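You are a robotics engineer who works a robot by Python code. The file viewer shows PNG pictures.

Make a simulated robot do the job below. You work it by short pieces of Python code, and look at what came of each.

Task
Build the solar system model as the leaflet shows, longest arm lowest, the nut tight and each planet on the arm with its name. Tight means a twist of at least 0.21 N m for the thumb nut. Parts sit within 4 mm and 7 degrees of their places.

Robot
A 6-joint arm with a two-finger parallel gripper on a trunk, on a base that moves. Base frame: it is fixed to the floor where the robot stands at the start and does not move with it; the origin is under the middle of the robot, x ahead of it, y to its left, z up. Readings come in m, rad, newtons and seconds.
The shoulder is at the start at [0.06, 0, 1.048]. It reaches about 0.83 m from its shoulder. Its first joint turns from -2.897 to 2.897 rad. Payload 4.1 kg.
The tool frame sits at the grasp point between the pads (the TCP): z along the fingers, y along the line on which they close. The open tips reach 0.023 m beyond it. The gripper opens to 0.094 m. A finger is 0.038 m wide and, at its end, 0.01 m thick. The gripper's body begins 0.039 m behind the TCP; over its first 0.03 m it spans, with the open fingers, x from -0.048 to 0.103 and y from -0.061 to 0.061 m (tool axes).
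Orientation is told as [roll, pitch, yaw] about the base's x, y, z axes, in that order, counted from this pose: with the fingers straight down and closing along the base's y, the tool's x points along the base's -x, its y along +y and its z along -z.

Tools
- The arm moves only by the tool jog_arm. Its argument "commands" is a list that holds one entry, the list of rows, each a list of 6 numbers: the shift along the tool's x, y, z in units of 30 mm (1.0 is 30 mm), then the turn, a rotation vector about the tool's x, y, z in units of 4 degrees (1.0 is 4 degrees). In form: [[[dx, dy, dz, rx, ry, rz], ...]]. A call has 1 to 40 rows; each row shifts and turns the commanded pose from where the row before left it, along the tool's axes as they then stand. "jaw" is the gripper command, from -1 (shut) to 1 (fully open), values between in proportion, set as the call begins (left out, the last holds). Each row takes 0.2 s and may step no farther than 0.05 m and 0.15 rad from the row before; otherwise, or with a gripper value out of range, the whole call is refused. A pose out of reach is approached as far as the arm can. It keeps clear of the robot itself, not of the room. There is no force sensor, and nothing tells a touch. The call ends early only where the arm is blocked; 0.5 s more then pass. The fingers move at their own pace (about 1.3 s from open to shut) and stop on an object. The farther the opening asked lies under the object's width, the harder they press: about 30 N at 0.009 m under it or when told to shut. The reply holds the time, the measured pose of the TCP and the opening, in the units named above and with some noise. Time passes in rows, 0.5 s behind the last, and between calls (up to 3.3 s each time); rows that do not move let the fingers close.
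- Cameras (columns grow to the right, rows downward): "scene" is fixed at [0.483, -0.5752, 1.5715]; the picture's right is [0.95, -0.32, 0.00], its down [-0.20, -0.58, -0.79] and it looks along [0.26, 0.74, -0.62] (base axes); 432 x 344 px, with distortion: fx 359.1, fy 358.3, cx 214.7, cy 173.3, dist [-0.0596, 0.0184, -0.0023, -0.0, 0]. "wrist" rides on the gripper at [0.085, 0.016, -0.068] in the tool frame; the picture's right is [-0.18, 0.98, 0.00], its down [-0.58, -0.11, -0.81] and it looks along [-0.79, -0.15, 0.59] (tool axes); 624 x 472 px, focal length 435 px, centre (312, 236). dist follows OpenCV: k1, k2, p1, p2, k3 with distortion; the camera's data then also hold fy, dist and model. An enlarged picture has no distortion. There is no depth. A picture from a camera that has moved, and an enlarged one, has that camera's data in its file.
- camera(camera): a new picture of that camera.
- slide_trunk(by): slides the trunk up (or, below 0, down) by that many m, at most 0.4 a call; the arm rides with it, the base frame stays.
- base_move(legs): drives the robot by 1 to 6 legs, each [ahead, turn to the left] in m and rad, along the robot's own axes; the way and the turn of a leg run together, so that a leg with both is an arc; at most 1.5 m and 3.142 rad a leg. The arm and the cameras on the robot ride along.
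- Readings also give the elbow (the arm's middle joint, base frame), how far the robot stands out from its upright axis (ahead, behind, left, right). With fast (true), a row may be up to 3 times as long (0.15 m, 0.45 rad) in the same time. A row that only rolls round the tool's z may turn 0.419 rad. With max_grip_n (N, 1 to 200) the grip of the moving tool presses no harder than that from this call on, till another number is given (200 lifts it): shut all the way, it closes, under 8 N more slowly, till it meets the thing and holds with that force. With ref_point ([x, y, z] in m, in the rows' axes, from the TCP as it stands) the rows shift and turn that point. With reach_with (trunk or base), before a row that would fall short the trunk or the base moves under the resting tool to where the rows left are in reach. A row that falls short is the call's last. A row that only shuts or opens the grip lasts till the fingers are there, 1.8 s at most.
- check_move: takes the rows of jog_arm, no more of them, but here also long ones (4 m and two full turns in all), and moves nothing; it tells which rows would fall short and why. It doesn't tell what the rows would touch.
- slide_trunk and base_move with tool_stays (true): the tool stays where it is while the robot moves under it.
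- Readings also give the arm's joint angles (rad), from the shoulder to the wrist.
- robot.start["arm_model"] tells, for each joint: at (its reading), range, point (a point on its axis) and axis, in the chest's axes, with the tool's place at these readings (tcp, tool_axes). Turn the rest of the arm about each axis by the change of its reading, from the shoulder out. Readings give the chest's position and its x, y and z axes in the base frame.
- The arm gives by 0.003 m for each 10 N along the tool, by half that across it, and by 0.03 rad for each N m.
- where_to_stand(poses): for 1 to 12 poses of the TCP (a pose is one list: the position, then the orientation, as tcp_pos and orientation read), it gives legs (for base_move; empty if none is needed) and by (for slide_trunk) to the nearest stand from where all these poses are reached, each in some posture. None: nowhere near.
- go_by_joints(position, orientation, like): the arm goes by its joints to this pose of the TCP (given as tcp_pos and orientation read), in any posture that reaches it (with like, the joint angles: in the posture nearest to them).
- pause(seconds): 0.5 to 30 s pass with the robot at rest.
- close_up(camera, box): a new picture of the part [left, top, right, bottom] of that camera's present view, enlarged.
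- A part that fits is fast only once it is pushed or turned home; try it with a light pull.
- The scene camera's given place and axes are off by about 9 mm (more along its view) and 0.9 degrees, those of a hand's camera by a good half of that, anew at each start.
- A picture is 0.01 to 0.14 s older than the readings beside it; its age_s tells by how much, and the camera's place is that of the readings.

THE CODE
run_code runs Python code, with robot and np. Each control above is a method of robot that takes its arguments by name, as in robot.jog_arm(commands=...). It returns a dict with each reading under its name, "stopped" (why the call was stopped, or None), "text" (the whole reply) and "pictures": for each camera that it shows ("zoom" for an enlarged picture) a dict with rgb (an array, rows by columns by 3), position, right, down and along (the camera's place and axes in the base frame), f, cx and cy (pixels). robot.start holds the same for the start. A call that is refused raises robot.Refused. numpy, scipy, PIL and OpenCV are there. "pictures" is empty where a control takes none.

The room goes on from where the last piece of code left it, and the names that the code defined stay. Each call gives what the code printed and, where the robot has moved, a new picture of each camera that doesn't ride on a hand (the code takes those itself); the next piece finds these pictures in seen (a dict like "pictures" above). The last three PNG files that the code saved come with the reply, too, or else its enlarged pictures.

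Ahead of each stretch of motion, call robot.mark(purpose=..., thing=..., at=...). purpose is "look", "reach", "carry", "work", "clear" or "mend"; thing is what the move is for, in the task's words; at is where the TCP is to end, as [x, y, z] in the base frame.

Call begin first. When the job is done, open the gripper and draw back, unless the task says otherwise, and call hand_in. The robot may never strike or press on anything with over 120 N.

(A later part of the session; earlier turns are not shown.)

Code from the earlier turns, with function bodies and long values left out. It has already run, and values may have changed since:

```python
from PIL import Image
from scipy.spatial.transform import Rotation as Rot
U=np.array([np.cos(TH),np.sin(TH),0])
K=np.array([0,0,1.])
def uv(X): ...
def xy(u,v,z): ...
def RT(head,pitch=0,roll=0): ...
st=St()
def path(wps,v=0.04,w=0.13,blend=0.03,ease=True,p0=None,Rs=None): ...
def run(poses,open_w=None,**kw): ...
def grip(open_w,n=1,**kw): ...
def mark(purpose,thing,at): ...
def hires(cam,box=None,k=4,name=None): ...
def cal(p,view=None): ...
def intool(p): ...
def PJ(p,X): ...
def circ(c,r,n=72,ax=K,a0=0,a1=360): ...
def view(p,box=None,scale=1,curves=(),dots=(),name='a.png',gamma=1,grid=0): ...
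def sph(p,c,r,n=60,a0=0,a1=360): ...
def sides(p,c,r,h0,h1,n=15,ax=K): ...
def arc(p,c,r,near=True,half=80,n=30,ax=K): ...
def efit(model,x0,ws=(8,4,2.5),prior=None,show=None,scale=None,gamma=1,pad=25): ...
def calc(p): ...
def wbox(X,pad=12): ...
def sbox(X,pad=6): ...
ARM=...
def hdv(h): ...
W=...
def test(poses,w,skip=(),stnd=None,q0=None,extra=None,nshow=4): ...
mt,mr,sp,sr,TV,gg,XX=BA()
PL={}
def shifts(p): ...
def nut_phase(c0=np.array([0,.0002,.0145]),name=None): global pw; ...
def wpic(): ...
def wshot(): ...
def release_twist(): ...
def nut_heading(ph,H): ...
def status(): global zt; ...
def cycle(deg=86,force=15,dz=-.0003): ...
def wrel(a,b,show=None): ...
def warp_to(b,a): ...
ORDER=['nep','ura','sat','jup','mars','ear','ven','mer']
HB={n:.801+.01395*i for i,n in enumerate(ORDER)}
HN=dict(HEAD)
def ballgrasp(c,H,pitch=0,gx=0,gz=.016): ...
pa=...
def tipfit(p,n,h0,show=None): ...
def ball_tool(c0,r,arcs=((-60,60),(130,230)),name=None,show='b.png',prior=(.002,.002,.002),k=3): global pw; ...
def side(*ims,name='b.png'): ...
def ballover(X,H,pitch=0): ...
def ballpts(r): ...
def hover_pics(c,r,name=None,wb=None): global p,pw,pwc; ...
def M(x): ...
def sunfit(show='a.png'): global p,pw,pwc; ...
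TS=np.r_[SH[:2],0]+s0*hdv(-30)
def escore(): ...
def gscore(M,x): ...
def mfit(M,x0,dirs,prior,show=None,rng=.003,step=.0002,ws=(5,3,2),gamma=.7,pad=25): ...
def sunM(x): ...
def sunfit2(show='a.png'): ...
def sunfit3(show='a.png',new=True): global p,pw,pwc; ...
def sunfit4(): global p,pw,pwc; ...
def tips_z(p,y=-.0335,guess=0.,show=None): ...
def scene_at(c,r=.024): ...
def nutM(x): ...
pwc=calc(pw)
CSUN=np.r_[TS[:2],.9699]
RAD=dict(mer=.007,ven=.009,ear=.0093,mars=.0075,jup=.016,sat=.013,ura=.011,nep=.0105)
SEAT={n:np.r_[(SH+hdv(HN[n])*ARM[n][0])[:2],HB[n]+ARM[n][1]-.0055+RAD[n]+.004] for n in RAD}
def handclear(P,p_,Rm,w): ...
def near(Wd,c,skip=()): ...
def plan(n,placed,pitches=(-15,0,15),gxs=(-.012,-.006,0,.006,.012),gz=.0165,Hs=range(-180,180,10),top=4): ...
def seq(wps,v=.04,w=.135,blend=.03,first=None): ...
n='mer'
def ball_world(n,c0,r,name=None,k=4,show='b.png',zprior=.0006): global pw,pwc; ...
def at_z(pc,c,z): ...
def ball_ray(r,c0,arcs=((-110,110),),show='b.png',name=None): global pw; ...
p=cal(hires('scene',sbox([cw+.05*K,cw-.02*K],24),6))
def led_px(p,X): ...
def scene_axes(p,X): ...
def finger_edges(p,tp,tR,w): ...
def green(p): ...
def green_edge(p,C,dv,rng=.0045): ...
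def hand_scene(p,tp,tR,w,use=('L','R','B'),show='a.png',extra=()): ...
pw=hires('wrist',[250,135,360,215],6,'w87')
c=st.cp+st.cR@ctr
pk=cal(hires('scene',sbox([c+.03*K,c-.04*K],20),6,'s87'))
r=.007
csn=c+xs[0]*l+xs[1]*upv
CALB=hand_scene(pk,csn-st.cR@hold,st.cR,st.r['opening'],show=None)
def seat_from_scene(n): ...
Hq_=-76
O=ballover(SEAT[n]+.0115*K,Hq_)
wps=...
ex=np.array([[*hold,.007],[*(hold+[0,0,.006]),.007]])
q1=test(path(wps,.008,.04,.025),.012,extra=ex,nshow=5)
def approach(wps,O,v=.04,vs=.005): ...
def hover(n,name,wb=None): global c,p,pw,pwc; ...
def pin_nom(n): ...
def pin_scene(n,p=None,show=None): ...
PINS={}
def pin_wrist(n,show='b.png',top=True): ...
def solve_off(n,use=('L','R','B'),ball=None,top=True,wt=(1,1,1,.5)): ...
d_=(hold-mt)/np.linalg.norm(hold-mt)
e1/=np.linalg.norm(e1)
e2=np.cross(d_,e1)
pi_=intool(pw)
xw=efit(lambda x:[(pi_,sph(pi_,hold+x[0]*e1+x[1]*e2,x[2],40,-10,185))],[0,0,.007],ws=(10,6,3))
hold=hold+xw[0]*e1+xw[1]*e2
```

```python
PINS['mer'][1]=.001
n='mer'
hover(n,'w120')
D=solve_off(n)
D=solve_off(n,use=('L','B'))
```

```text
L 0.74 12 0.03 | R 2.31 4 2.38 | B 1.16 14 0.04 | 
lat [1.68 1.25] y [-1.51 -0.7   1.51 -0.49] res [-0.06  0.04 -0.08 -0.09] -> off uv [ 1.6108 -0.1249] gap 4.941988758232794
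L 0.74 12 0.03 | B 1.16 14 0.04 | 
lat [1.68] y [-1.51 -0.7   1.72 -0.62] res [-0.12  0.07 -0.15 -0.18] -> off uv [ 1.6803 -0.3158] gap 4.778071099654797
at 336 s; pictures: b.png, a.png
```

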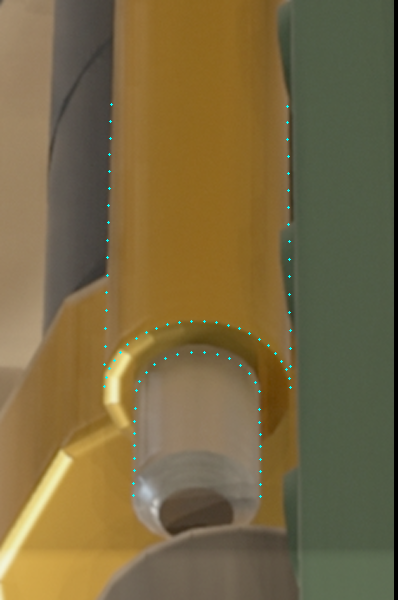

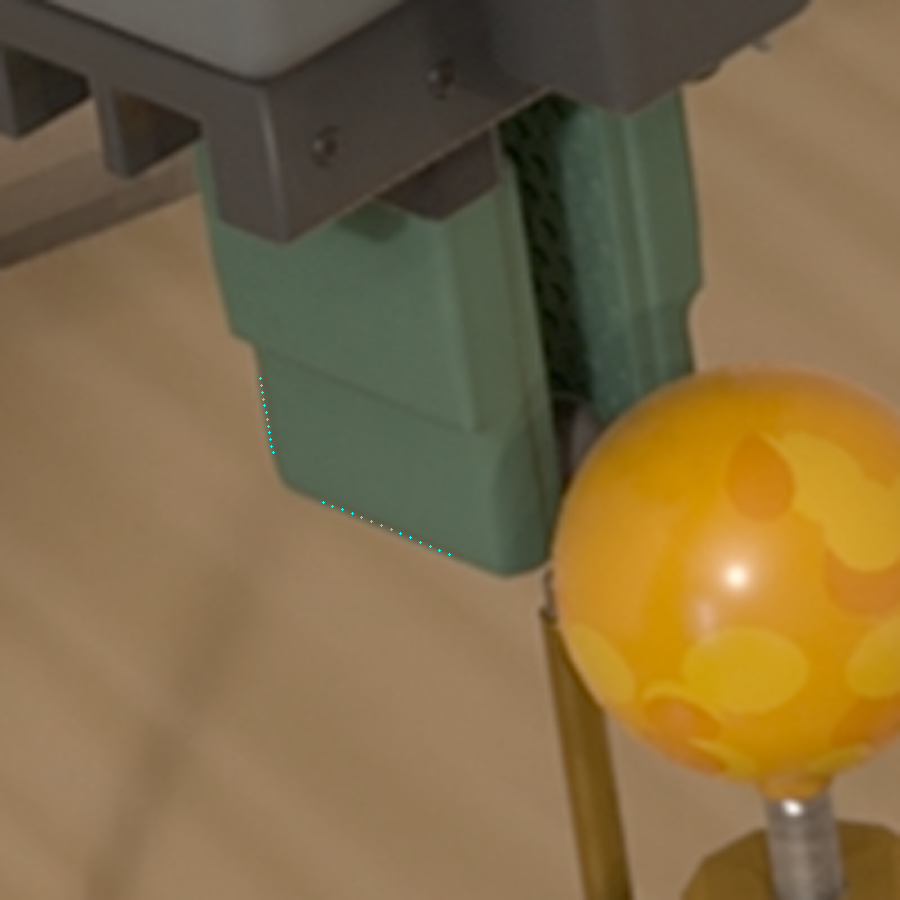

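```python
D=xy(1.65e-3,-.2e-3,0)
print(D, uv(D))
mark('carry','Mercury',ballover(SEAT['mer'],-76)[0])
t1=st.cp-D-.001*K; t2=st.cp-D-.003*K
run([(t1,st.cR),((t1+t2)/2,st.cR),(t2,st.cR)])
hover(n,'w121')
D=solve_off(n,use=('L','B'),top=False)
```

```text
[0.0016 0.0004 0.    ] [ 0.0016 -0.0002  0.    ]
 t 336.3 uv [0.6848 0.1633 0.9861] err mm [0.2 0.2 0.2] mrad [ 2.2  0.4 -2.5] open 0.0119 q [0.29  0.215 0.    1.955 0.002 0.972 1.499] stop None
L 0.25 12 0.02 | B 1.07 14 0.05 | 
lat [1.19] y [-0.48 -0.33  1.23 -0.42] res [-0.26  0.14 -0.28 -0.41] -> off uv [-0.8406 -0.4152] gap 2.155820181330886
at 336 s; pictures: scene, b.png, a.png
```

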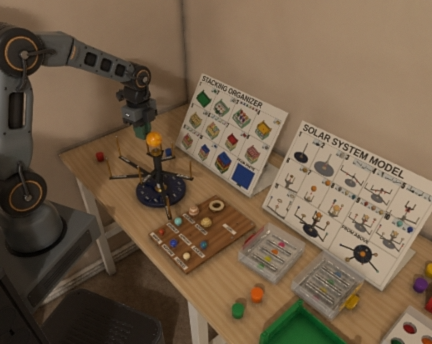

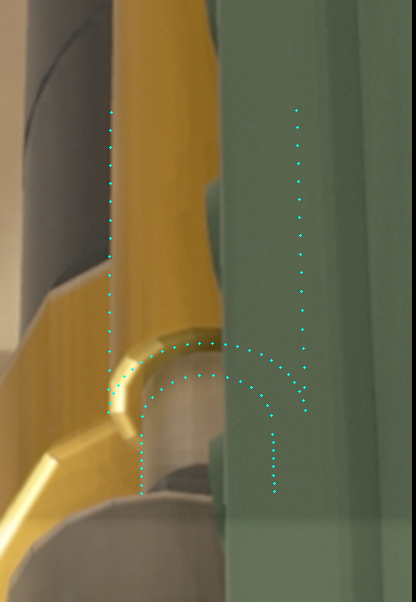

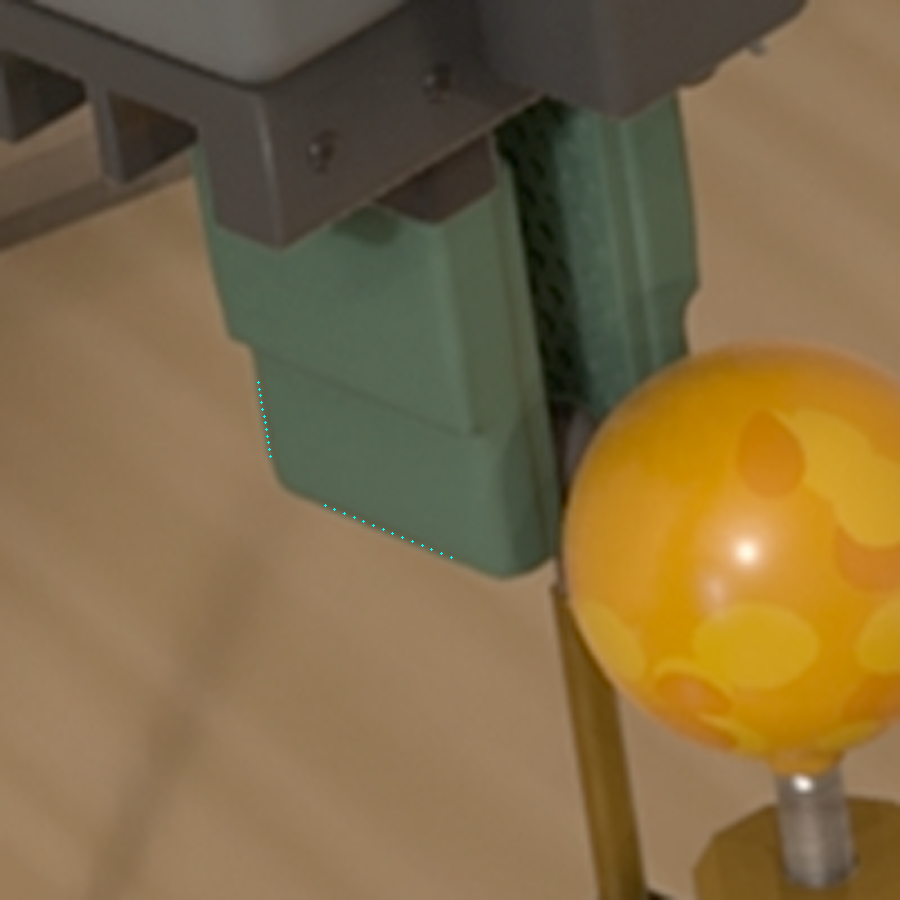

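```python
p_before=st.p.copy()
D=xy(-.9e-3,-.45e-3,0)
t1=st.cp-D-.0005*K; t2=st.cp-D-.0012*K
run([(t1,st.cR),(t2,st.cR)])
print('moved',uv(st.p-p_before)*1e3)
hover(n,'w122')
D=solve_off(n,use=('L','B'),top=False)
```

```text
t 336.9 uv [0.6859 0.1639 0.9852] err mm [0.4 0.4 0.5] mrad [ 2.2  0.4 -2.5] open 0.0119 q [0.29  0.218 0.    1.953 0.002 0.97  1.501] stop None
moved [ 1.1207  0.6197 -0.9   ]
L -0.25 12 0.04 | B 0.54 14 0.06 | 
lat [0.69] y [-0.27 -0.1   0.73 -0.66] res [-0.09  0.05 -0.1  -0.12] -> off uv [-0.3207 -0.0031] gap 1.1590443943967605
at 337 s; pictures: scene, b.png, a.png
```

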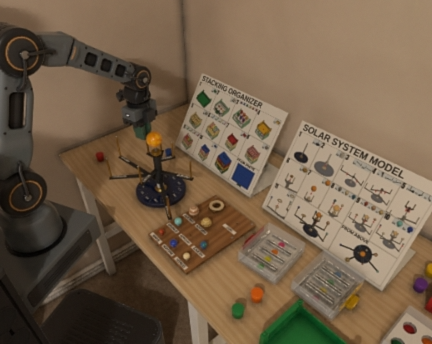

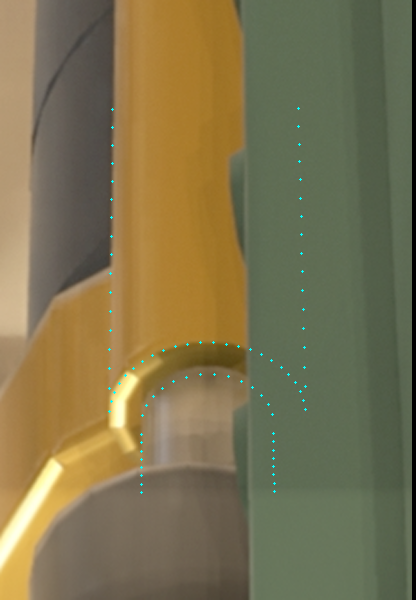

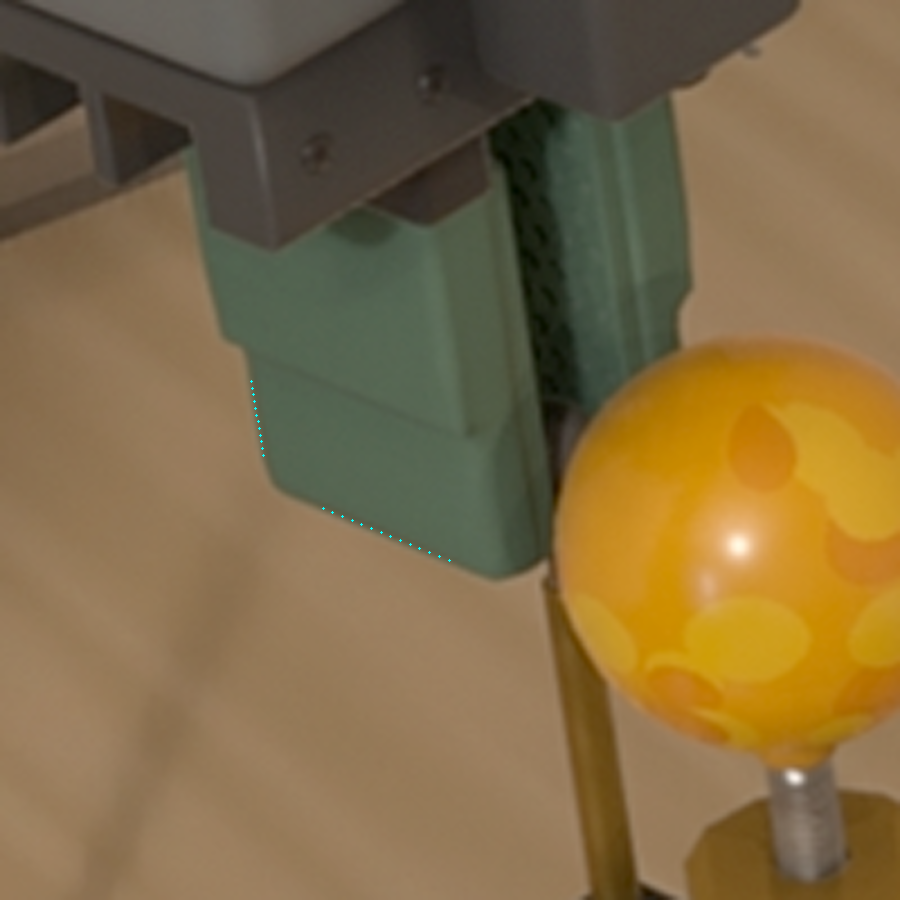

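```python
p0=st.p.copy(); c0=st.cp+xy(.15e-3,0,0)
mark('work','Mercury',c0-.0105*K)
run([(c0-z*K,st.cR) for z in (.0012,.0026,.004,.0055)])
print('moved',uv(st.p-p0)*1e3)
hover(n,'w123')
e=hand_scene(p,st.cp,st.cR,st.r['opening'],('L','B'))
```

```text
t 338.0 uv [0.6862 0.1625 0.9784] err mm [ 0.6 -1.  -0.8] mrad [ 1.   2.  -2.5] open 0.0119 q [0.29  0.23  0.    1.958 0.002 0.953 1.501] stop None
moved [ 0.2824 -1.4143 -6.8   ]
L -0.01 12 0.02 | B -0.04 14 0.05 |
at 338 s; pictures: scene, b.png, a.png
```

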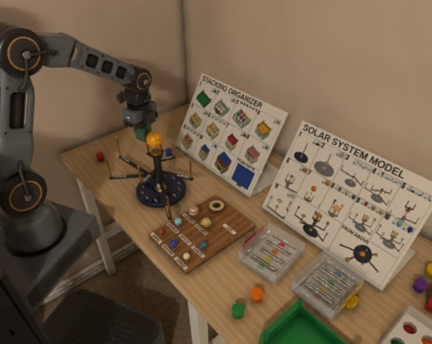

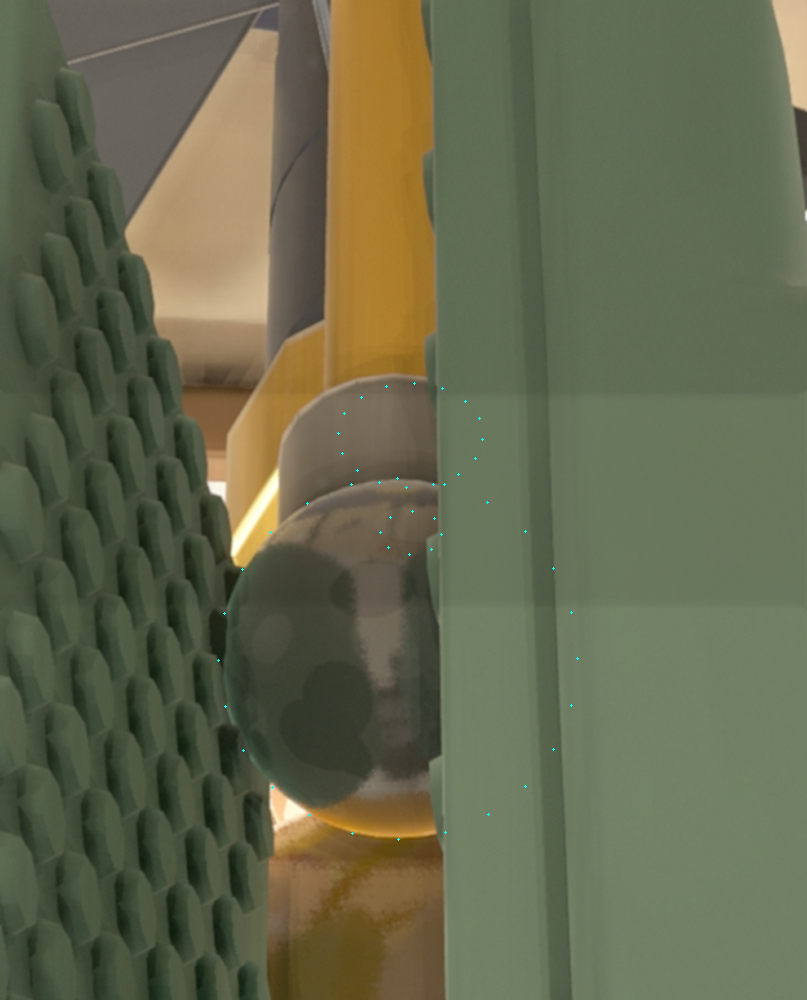

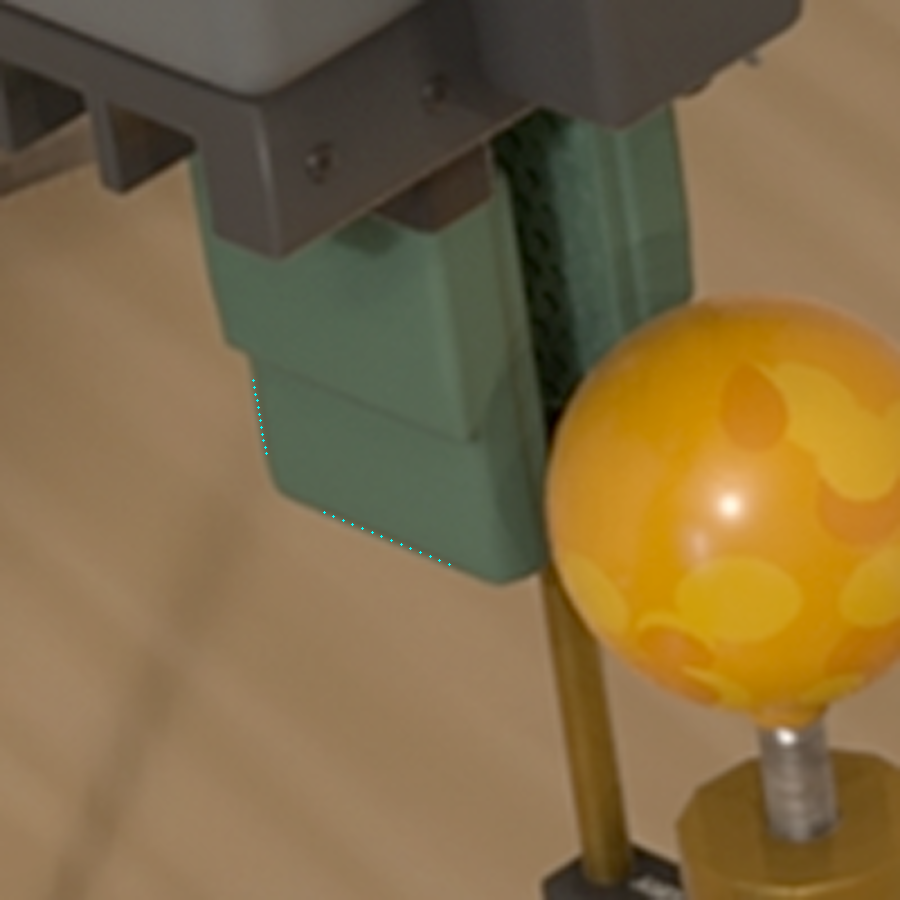

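```python
c1=st.cp.copy()
run([(c1-z*K,st.cR) for z in (.0016,.0032,.0047)])
hover(n,'w124')
e=hand_scene(p,st.cp,st.cR,st.r['opening'],('L','B'))
print((st.cp+st.cR@hold-SEAT[n])*1e3)
```

```text
t 338.9 uv [0.6854 0.1656 0.9788] err mm [-0.2  2.1  4.3] mrad [ 1.6 -3.8 -5.5] open 0.0119 q [ 0.286  0.23   0.     1.96  -0.002  0.946  1.506] stop None
L -0.24 12 0.24 | B nan 0 0.00 | 
[-0.7544  0.3329 -2.8365]
at 339 s; pictures: scene, b.png, a.png
```

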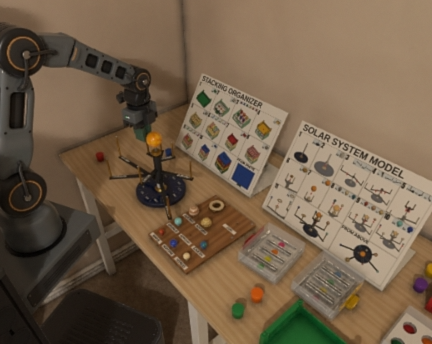

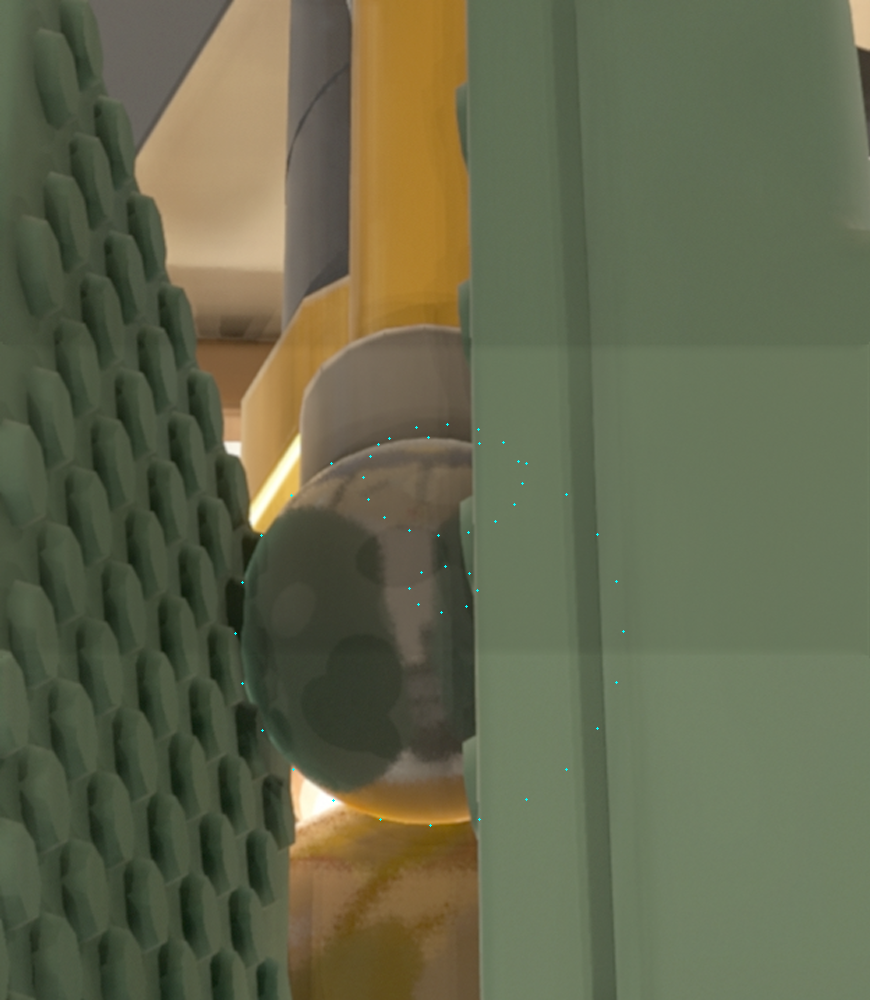

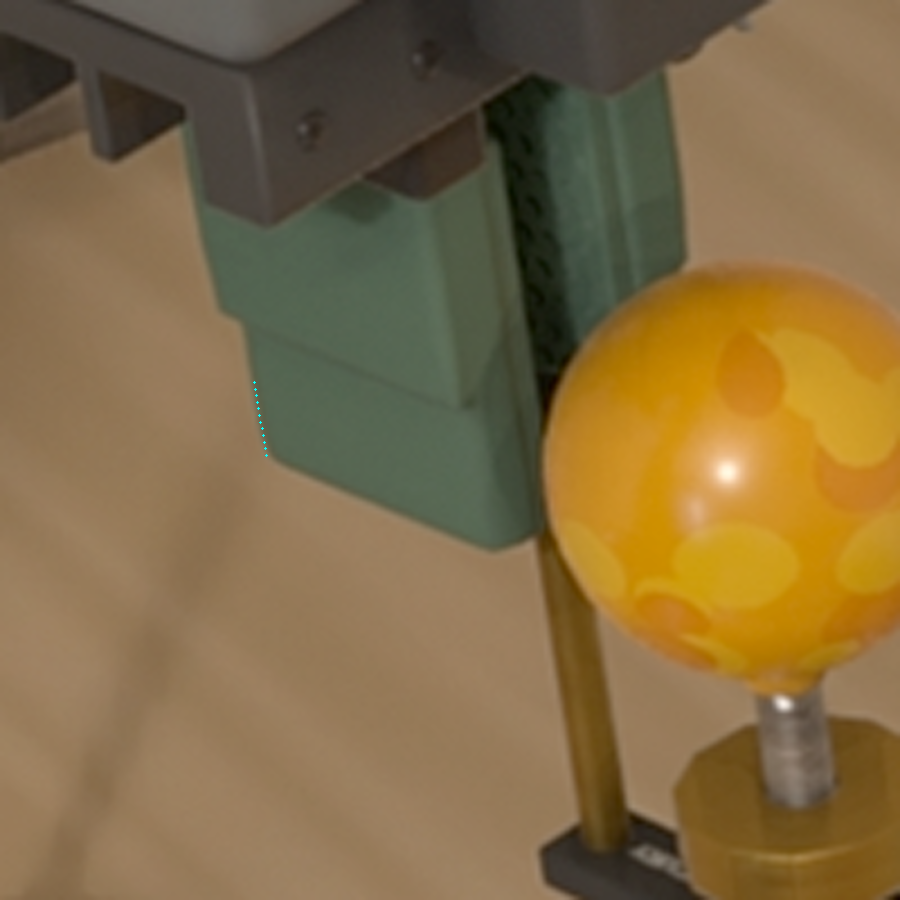

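```python
run([(c1+z*K,st.cR) for z in (-.002,.0005,.002)])
hover(n,'w125')
e=hand_scene(p,st.cp,st.cR,st.r['opening'],('L','B'))
print((st.cp+st.cR@hold-SEAT[n])*1e3)
```

```text
t 339.7 uv [0.6856 0.1652 0.9792] err mm [-0.   1.7 -2. ] mrad [ 4.6  2.2 -3.5] open 0.0119 q [0.29  0.23  0.    1.958 0.003 0.955 1.501] stop None
L -0.13 12 0.04 | B -1.48 14 0.07 | 
[-0.7544  0.3329  3.8635]
at 340 s; pictures: scene, b.png, a.png
```

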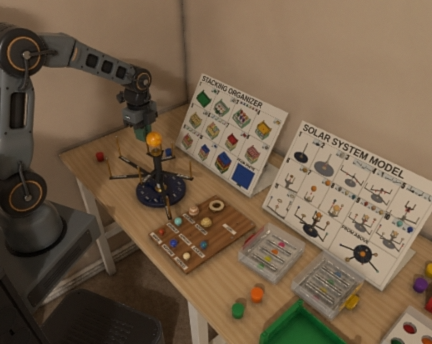

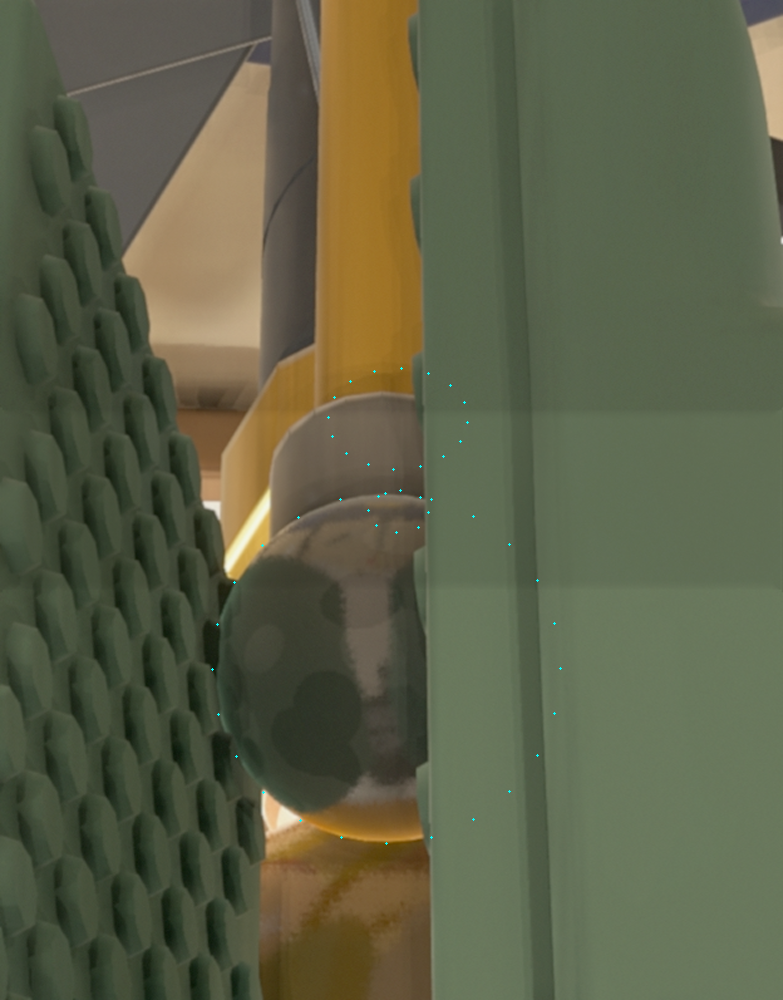

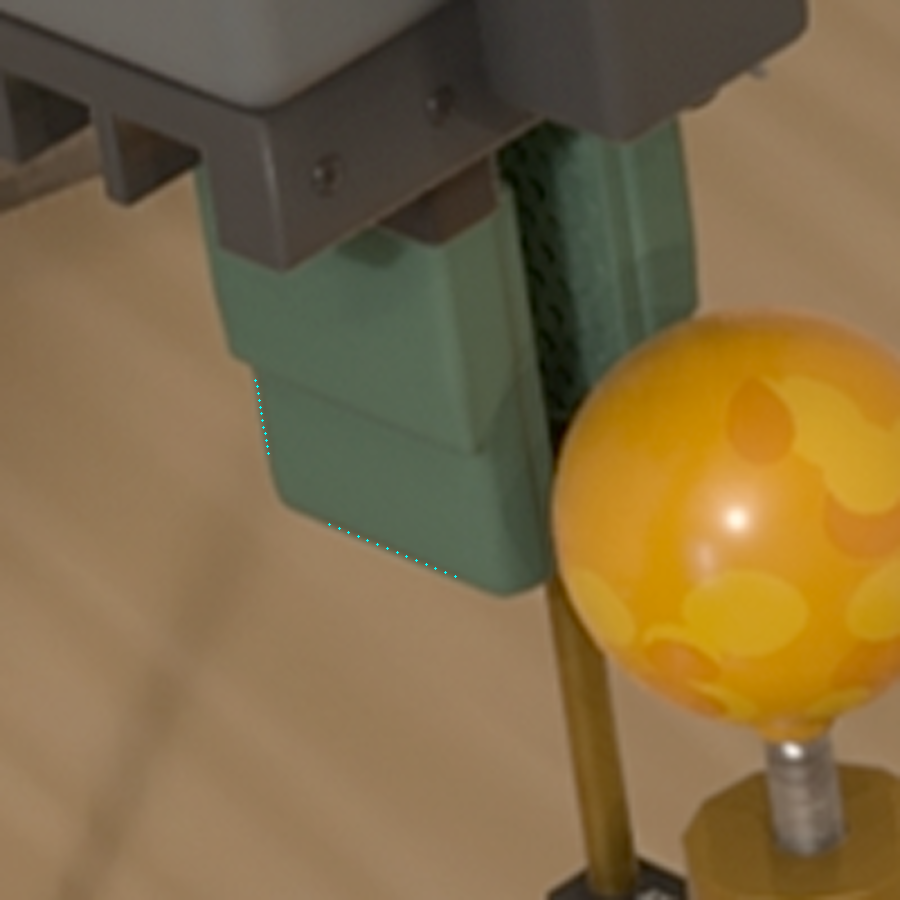

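```python
print({k:np.array(v).shape for k,v in W.items()})
print({k:(np.round(uv(np.array(v[:3])),4),v[3]) for k,v in PL.items()})
print(ARM,HN,TS,uv(TS))
```

```text
{'shaft': (54, 4), 'leaflet': (2014, 4), 'wall': (3192, 4), 'backwall': (1088, 4), 'red': (48, 4), 'blue': (48, 4), 'nut': (40, 4), 'disc': (360, 4), 'nep': (210, 4), 'ura': (190, 4), 'jup': (139, 4), 'mars': (120, 4), 'sat': (167, 4), 'ear': (106, 4), 'ven': (92, 4), 'mer': (79, 4), 'p_mars': (1, 4), 'p_nep': (1, 4), 'p_ura': (1, 4), 'p_mer': (1, 4), 'p_jup': (1, 4), 'p_sat': (1, 4), 'p_ven': (1, 4), 'p_ear': (1, 4), 'p_sun': (1, 4), 'ring': (20, 4)}
{'mars': (array([ 0.5804, -0.0558,  0.7832]), np.float64(0.00728225065828471)), 'nep': (array([ 0.58  , -0.1157,  0.7858]), np.float64(0.010351456803581195)), 'ura': (array([ 0.6405, -0.0562,  0.7864]), np.float64(0.011024374514795661)), 'mer': (array([ 0.64  , -0.1162,  0.7825]), np.float64(0.006859306729098336)), 'jup': (array([ 0.7006, -0.0566,  0.7914]), np.float64(0.015987585502704904)), 'sat': (array([ 0.7001, -0.1167,  0.7888]), np.float64(0.01268753541357442)), 'ven': (array([ 0.5794, -0.1759,  0.7845]), np.float64(0.008921043390127776)), 'ear': (array([ 0.6397, -0.1763,  0.7845]), np.float64(0.00951448544487336)), 'sun': (array([ 0.7747, -0.1726,  0.7994]), np.float64(0.024))}
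{'nep': (0.21575830050975608, np.float64(0.09067264266422914)), 'ura': (0.1907, 0.0863), 'sat': (0.156, 0.0823), 'jup': (0.1165, 0.077), 'mars': (0.0905, 0.0727), 'ear': (0.0722, 0.0673), 'ven': (0.0535, 0.0623), 'mer': (0.035, 0.0575)} {'nep': 96.9, 'ura': -115.7, 'sat': 143, 'jup': -62.9, 'mars': -158.4, 'ear': 45.6, 'ven': -20, 'mer': np.float64(103.05381187581676)} [0.5994 0.3751 0.    ] [0.6971 0.1183 0.    ]
at 340 s; pictures: none, as the robot has not moved
```

```python
SEAT['mer'][2]+=.0015
W['p_mer']=np.array([[*SEAT['mer'],.0069]])
RAD['mer']=.0069
def way(p0,R0,tgt,Rt,zc,out=None,mid=.55):
    "rise to zc, cross, and sink to tgt"
    a=p0.copy(); a[2]=zc
    b=p0+(tgt-p0)*mid; b[2]=zc
    c=tgt.copy(); c[2]=min(zc,tgt[2]+.06)
    return [(a,R0),(b,Rot.from_matrix([R0,Rt,Rt]).mean().as_matrix()),(c,Rt)]
n='ven'; Hq_=-32; gx=.008
G=ballgrasp(PL[n][:3],Hq_,0,gx,.0165); O=(G[0]+.028*K,G[1])
up=st.cp+.045*K+hdv(104)*.002
wps=[(xy(.64,.0,1.03),RT(-50,0)),(xy(.585,-.17,.93),G[1]),(O[0]+.025*K,G[1])]
cp0,cR0=st.cp.copy(),st.cR.copy()
P1=path([(up,st.cR)],.015,.1,0)
test(P1,.022,skip=('p_mer','mer'))
st.cp=up
P2=approach(wps,O,vs=.012); st.cp=cp0
test(P2,.026,skip=())
test([G],.026,skip=('p_ven',))
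Rm=RT(Hq_,0); S=(SEAT[n]-Rm@[gx,0,.0165],Rm)
test([(S[0]+k*K,Rm) for k in (.05,.03,.01,0,-.003)],.026,skip=('p_ven','ven'))
cam=S[0]+.0115*K+Rm@mt; 
for z in (0,-.005,-.012,-.02):
    T=pin_nom(n)+z*K; d=(T-cam)/np.linalg.norm(T-cam); print(z,np.linalg.norm(np.cross(CSUN-cam,d))-.024)
```

```text
n 5 ikerr 0.0000 qend [0.28 0.16 0.   1.89 0.   1.08 1.51] min|q6| 0.98 q4 1.89..1.95 maxstep 0.04 [(5.1, 'p_sun', 'finger', 0), (32.2, 'shaft', 'finger', 0), (42.1, 'nut', 'finger', 0), (47.1, 'ear', 'finger', 0)]
n 17 ikerr 0.0000 qend [ 1.21  0.55  0.    2.03 -0.    0.56 -0.19] min|q6| 0.56 q4 1.92..2.08 maxstep 0.21 [(11.1, 'p_sun', 'finger', 1), (16.2, 'p_ven', 'finger', 16), (23.9, 'p_ear', 'finger', 16), (29.7, 'p_nep', 'finger', 16)]
n 1 ikerr 0.0000 qend [ 1.21  0.63  0.    2.02 -0.    0.49 -0.19] min|q6| 0.49 q4 2.02..2.02 maxstep 0.00 [(14.1, 'p_ear', 'finger', 0), (20.3, 'p_nep', 'finger', 0), (73.1, 'ura', 'housing', 0), (76.1, 'p_sat', 'housing', 0)]
n 5 ikerr 0.0000 qend [0.46 0.42 0.   1.72 0.   1.   0.56] min|q6| 1.00 q4 1.65..1.72 maxstep 0.05 [(15.4, 'p_sun', 'finger', 3), (33.5, 'nut', 'finger', 4), (36.3, 'shaft', 'finger', 4), (42.3, 'ear', 'finger', 4)]
0 0.009981851692186725
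-0.005 0.008618298492190722
-0.012 0.006911917283404213
-0.02 0.005232152390036014
at 340 s; pictures: none, as the robot has not moved
```

```python
up=st.cp+.056*K+hdv(104)*.002
mark('clear','Mercury',up)
grip(.022)
P1=[(st.cp+z*K+hdv(104)*.002*min(1,z/.015),st.cR) for z in (.005,.016,.034,.056)]
run(P1)
mark('reach','Venus',G[0])
wps=[(xy(.64,.0,1.035),RT(-50,0)),(xy(.585,-.17,.93),G[1]),(O[0]+.025*K,G[1])]
P2=approach(wps,O,vs=.012)
run(P2,.027)
cb=ball_world(n,PL[n][:3],RAD[n],name='w126'); cb2=at_z(pwc,cb,PL[n][2]); print(uv(cb),uv(cb2),uv(PL[n][:3]),efit.med)
p=cal(hires('scene',sbox([SEAT['mer']+.04*K,SEAT['mer']-.05*K],22),6,'s126')); q=PJ(p,SEAT['mer'])[0]
view(p,[q[0]-100,q[1]-80,q[0]+100,q[1]+120],4.5,gamma=.7,name='a.png',curves=[sph(p,SEAT['mer'],RAD['mer'],16)])
```

```text
t 340.5 uv [0.6849 0.162  0.9808] err mm [-0.7 -1.5 -0.4] mrad [ 4.2 -0.6 -3.5] open 0.0223 q [0.29  0.225 0.    1.96  0.002 0.955 1.499] stop None
 t 341.8 uv [0.6847 0.1642 1.0367] err mm [-0.4 -1.3 -0.5] mrad [ 4.2 -0.6 -3.5] open 0.0223 q [0.284 0.15  0.    1.874 0.002 1.115 1.504] stop None
 t 345.4 uv [ 0.5867 -0.1803  0.8276] err mm [ 0.5 -0.1 -1.4] mrad [4.3 1.3 2.5] open 0.0273 q [ 1.21   0.555  0.     2.03   0.007  0.557 -0.197] stop None
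[ 0.5791 -0.1765  0.7849] [ 0.5793 -0.1767  0.7845] [ 0.5794 -0.1759  0.7845] 0.10938285960792327
at 345 s; pictures: scene, b.png, a.png
```

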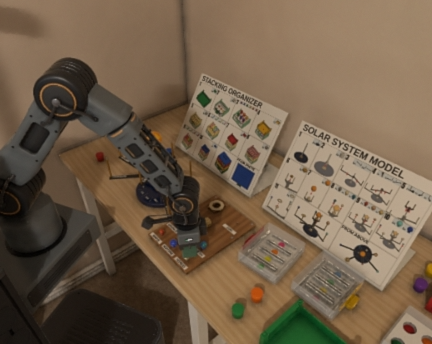

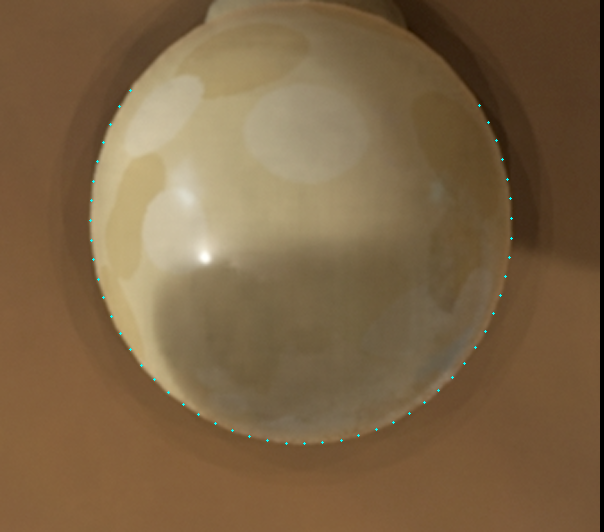

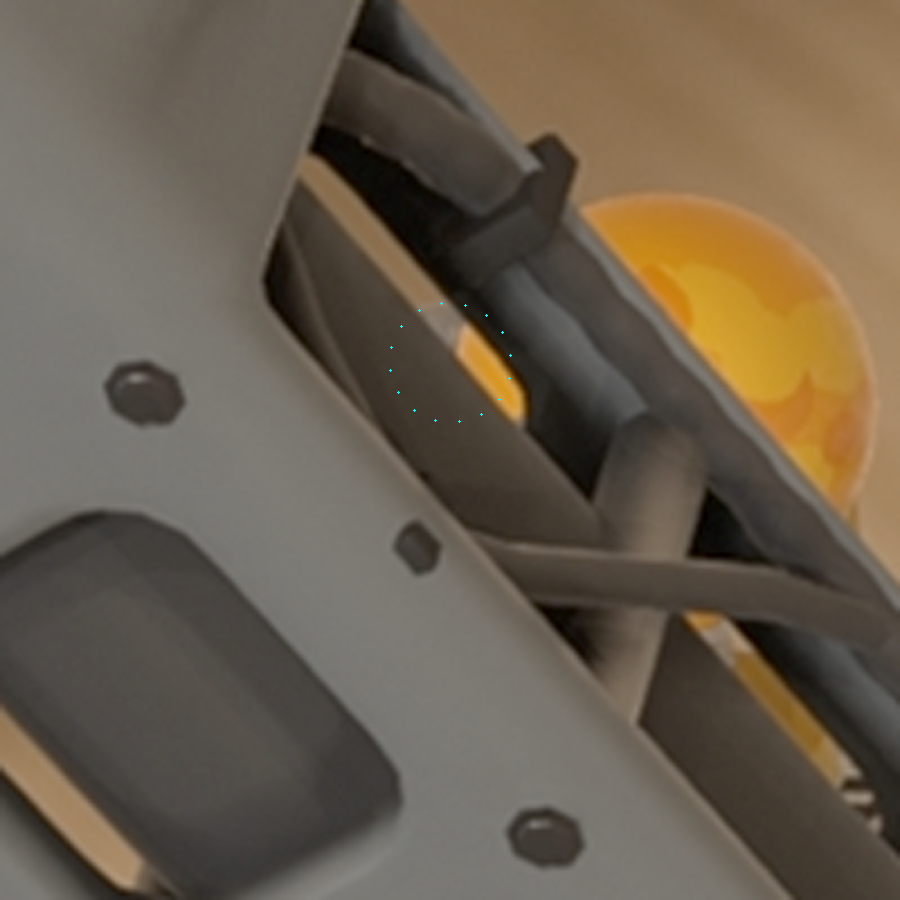

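```python
def pick_down(n,cb2,H,gx,pitch=0,gz=.0165):
    Rm=RT(H,pitch); g=cb2-Rm@[gx,.0003,gz]; d=st.cp-g; h=d[2]; lat=d-h*K
    rows=[(g+K*h*f+lat*l,Rm) for f,l in((.8,.3),(.5,0),(.22,0),(.07,0),(0,0))]
    run(rows); return g
g=pick_down(n,cb2,Hq_,gx)
grip(0)
c0=st.cR.T@(cb2-st.cp)
hold,rr=ball_ray(RAD[n],np.array([c0[0],.0003,c0[2]]),arcs=((-50,50),(140,220)),name='w127'); print(c0*1e3,hold*1e3,rr,efit.med)
PINS[n]=pin_scene(n,show='a.png'); print(PINS[n])
```

```text
t 346.7 uv [ 0.5854 -0.1813  0.8008] err mm [-0.6 -0.2 -0.2] mrad [4.3 1.3 2.5] open 0.0273 q [ 1.211  0.625  0.     2.021  0.007  0.496 -0.199] stop None
 t 347.5 uv [ 0.5852 -0.1815  0.8007] err mm [-0.8 -0.3 -0.3] mrad [4.3 1.3 2.5] open 0.0159 q [ 1.211  0.627  0.     2.021  0.007  0.496 -0.201] stop None
[ 8.   0.3 16.5] [ 8.1617  0.3248 16.6483] 0.00900373011100174 0.1428945789274947
[-0.001  -0.0016]
at 348 s; pictures: scene, b.png, a.png
```

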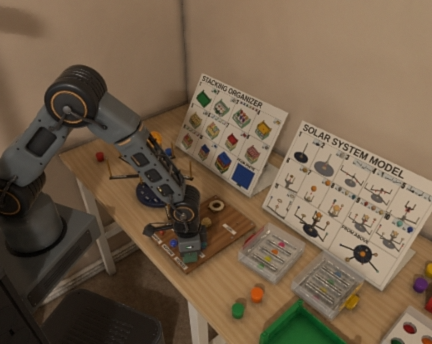

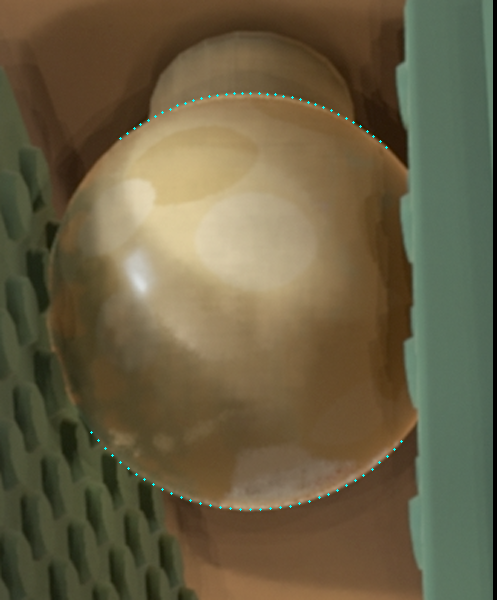

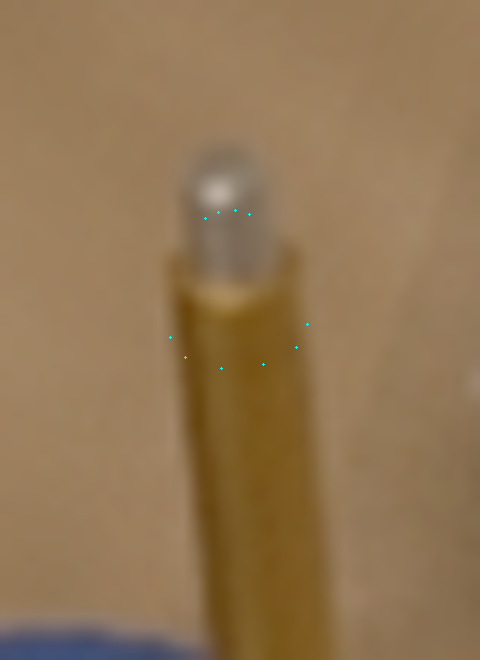

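```python
def pin_scene2(n,b0=.001,p=None):
    p=p or pa; T=pin_nom(n); l,upv=scene_axes(p,T)
    a=mfit(lambda x:[(p,s_) for s_ in sides(p,T+x[0]*l,x[1],-.03,-.008,20)],[0,.0029],[[1,0]],(.003,.0002),rng=.003,ws=(3,2))[0]
    q=PJ(p,T)[0]; X=T+a*l+b0*upv
    im=view(p,[q[0]-15,q[1]-15,q[0]+15,q[1]+35],9,[arc(p,X,.00125,False,50,4),arc(p,X-.0055*K,.003,True,90,6)]+list(sides(p,X,.003,-.018,-.008,3)),name=None,gamma=.7)
    return a,im
ims=[]
for m in ['mer','ven','ear','mars','jup','sat','ura','nep']:
    a,im=pin_scene2(m,b0=.001 if m!='mer' else -.0003); ims.append(im); print(m,'%.2f'%(a*1e3),uv(SEAT[m]))
h=min(i.shape[0] for i in ims); w_=min(i.shape[1] for i in ims); ims=[i[:h,:w_] for i in ims]
Image.fromarray(np.vstack([np.hstack(ims[:4]),np.hstack(ims[4:])])).save('a.png')
print(pa['f'],np.linalg.norm(pa['position']-SEAT['ven']))
```

```text
mer -0.05 [0.6892 0.1524 0.9632]
ven -0.98 [0.7475 0.1    0.9545]
ear 0.21 [0.7477 0.1699 0.9459]
mars -0.70 [0.613  0.085  0.9355]
jup -0.16 [0.7503 0.0146 0.9344]
sat -0.68 [0.5726 0.2122 0.9227]
ura 0.10 [ 0.6145 -0.0535  0.9108]
nep -1.47 [0.6713 0.3325 0.9007]
2131.2749999999996 1.130847223495463
at 348 s; pictures: a.png
```

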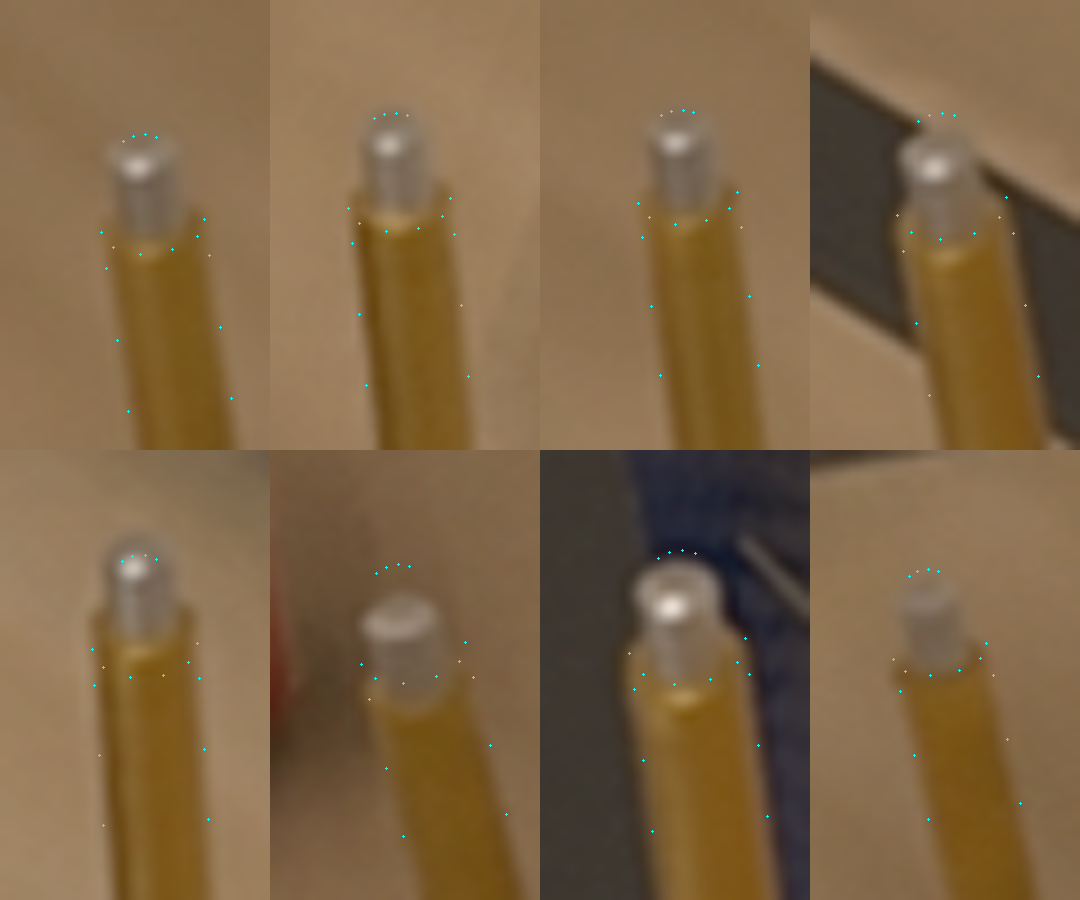

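```python
AB={'ven':(-.98,1.1),'ear':(.21,1.0),'mars':(-.70,0.),'jup':(-.16,2.3),'sat':(-.68,-.7),'ura':(.1,.3),'nep':(-1.47,.65)}
for m,(a,b) in AB.items():
    T=pin_nom(m); l,upv=scene_axes(pa,T); rad=hdv(HN[m]); tan=np.cross(K,rad)
    A=np.array([l/.2,upv/.3,rad/.8,tan/1.5,K/.6]); y=np.array([a/.2,b/.3,0,0,.7/.6]); d=np.linalg.lstsq(A,y,rcond=None)[0]
    SEAT[m]=SEAT[m]+d*1e-3; PINS[m]=np.array([a-d@l,b-d@upv])*1e-3; print(m,np.round(uv(d),2),np.round(PINS[m]*1e3,2))
def lift_carry(n,H,zc,via=None,lift=.03,pitch=0):
    O=ballover(SEAT[n]+.0115*K,H,pitch); p0,R0=st.cp.copy(),st.cR.copy()
    a=[(p0+z*K,R0) for z in (.004,.012,.028)]
    wps=[(p0+max(lift,.06)*K,R0)]+(via or [])+[(np.r_[O[0][:2],zc],O[1]),(O[0]+.016*K,O[1])]
    b=path(wps,.04,.135,.025,ease=False,p0=a[-1][0],Rs=R0)
    c=[(O[0]+z*K,O[1]) for z in (.008,.003,.001,0)]
    return a+b+c,O
W['p_ven']=np.array([[9,9,9,.009]])
P,O=lift_carry(n,Hq_,1.025,via=[(xy(.62,-.15,.98),st.cR),(xy(.72,.03,1.03),st.cR)])
ex=np.array([[*hold,RAD[n]],[*(hold+[0,0,.005]),RAD[n]]])
test(P,.016,extra=ex,skip=('ven',),nshow=6)
print(np.round([uv(a) for a,_ in P],3)[-10:])
```

```text
ven [-0.37  1.15  0.79] [-0.05  0.03]
ear [0.3  0.1  0.94] [0.01 0.07]
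mars [-0.73  0.02  0.35] [-0.03 -0.11]
jup [0.95 1.51 1.32] [-0.04  0.19]
sat [-1.18 -1.26  0.35] [-0.02 -0.11]
ura [-0.   -0.19  0.59] [ 0.   -0.04]
nep [-1.44  0.28  0.88] [-0.04  0.05]
n 19 ikerr 0.0000 qend [0.46 0.4  0.   1.7  0.   1.04 0.56] min|q6| 0.50 q4 1.67..2.03 maxstep 0.10 [(14.8, 'p_sun', 'finger', 18), (16.8, 'p_ear', 'finger', 0), (26.1, 'p_nep', 'finger', 0), (39.4, 'shaft', 'finger', 18), (43.8, 'nut', 'finger', 18), (50.9, 'ear', 'finger', 18)]
[[ 0.675 -0.052  1.007]
 [ 0.693 -0.018  1.017]
 [ 0.712  0.015  1.026]
 [ 0.73   0.049  1.028]
 [ 0.747  0.083  1.024]
 [ 0.754  0.097  0.999]
 [ 0.754  0.097  0.991]
 [ 0.754  0.097  0.986]
 [ 0.754  0.097  0.984]
 [ 0.754  0.097  0.983]]
at 348 s; pictures: none, as the robot has not moved
```

```python
mark('carry','Venus',ballover(SEAT[n],Hq_)[0])
run(P)
hold_=ball_ray(RAD[n],hold,arcs=((-50,50),(140,220)),name='w128',show='c.png')[0]; print('hold',hold*1e3,hold_*1e3)
hover(n,'w129')
e=hand_scene(p,st.cp,st.cR,st.r['opening'])
x=pin_wrist(n); print(x)
```

```text
t 351.7 uv [0.7553 0.096  0.983 ] err mm [ 1.4 -0.5 -0.4] mrad [-1.5 -2.8  0.6] open 0.0159 q [ 0.456  0.403  0.     1.695 -0.002  1.042  0.564] stop None
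hold [ 8.1617  0.3248 16.6483] [ 8.1299  0.3213 16.6196]
L 1.25 12 0.11 | R 1.89 12 0.05 | B -0.11 14 0.04 | 
(array([ 0.0019, -0.0001]), array([-0.3898, -0.9209,  0.    ]), array([ 0.7379, -0.3124,  0.5982]))
at 352 s; pictures: scene, c.png, a.png, b.png
```

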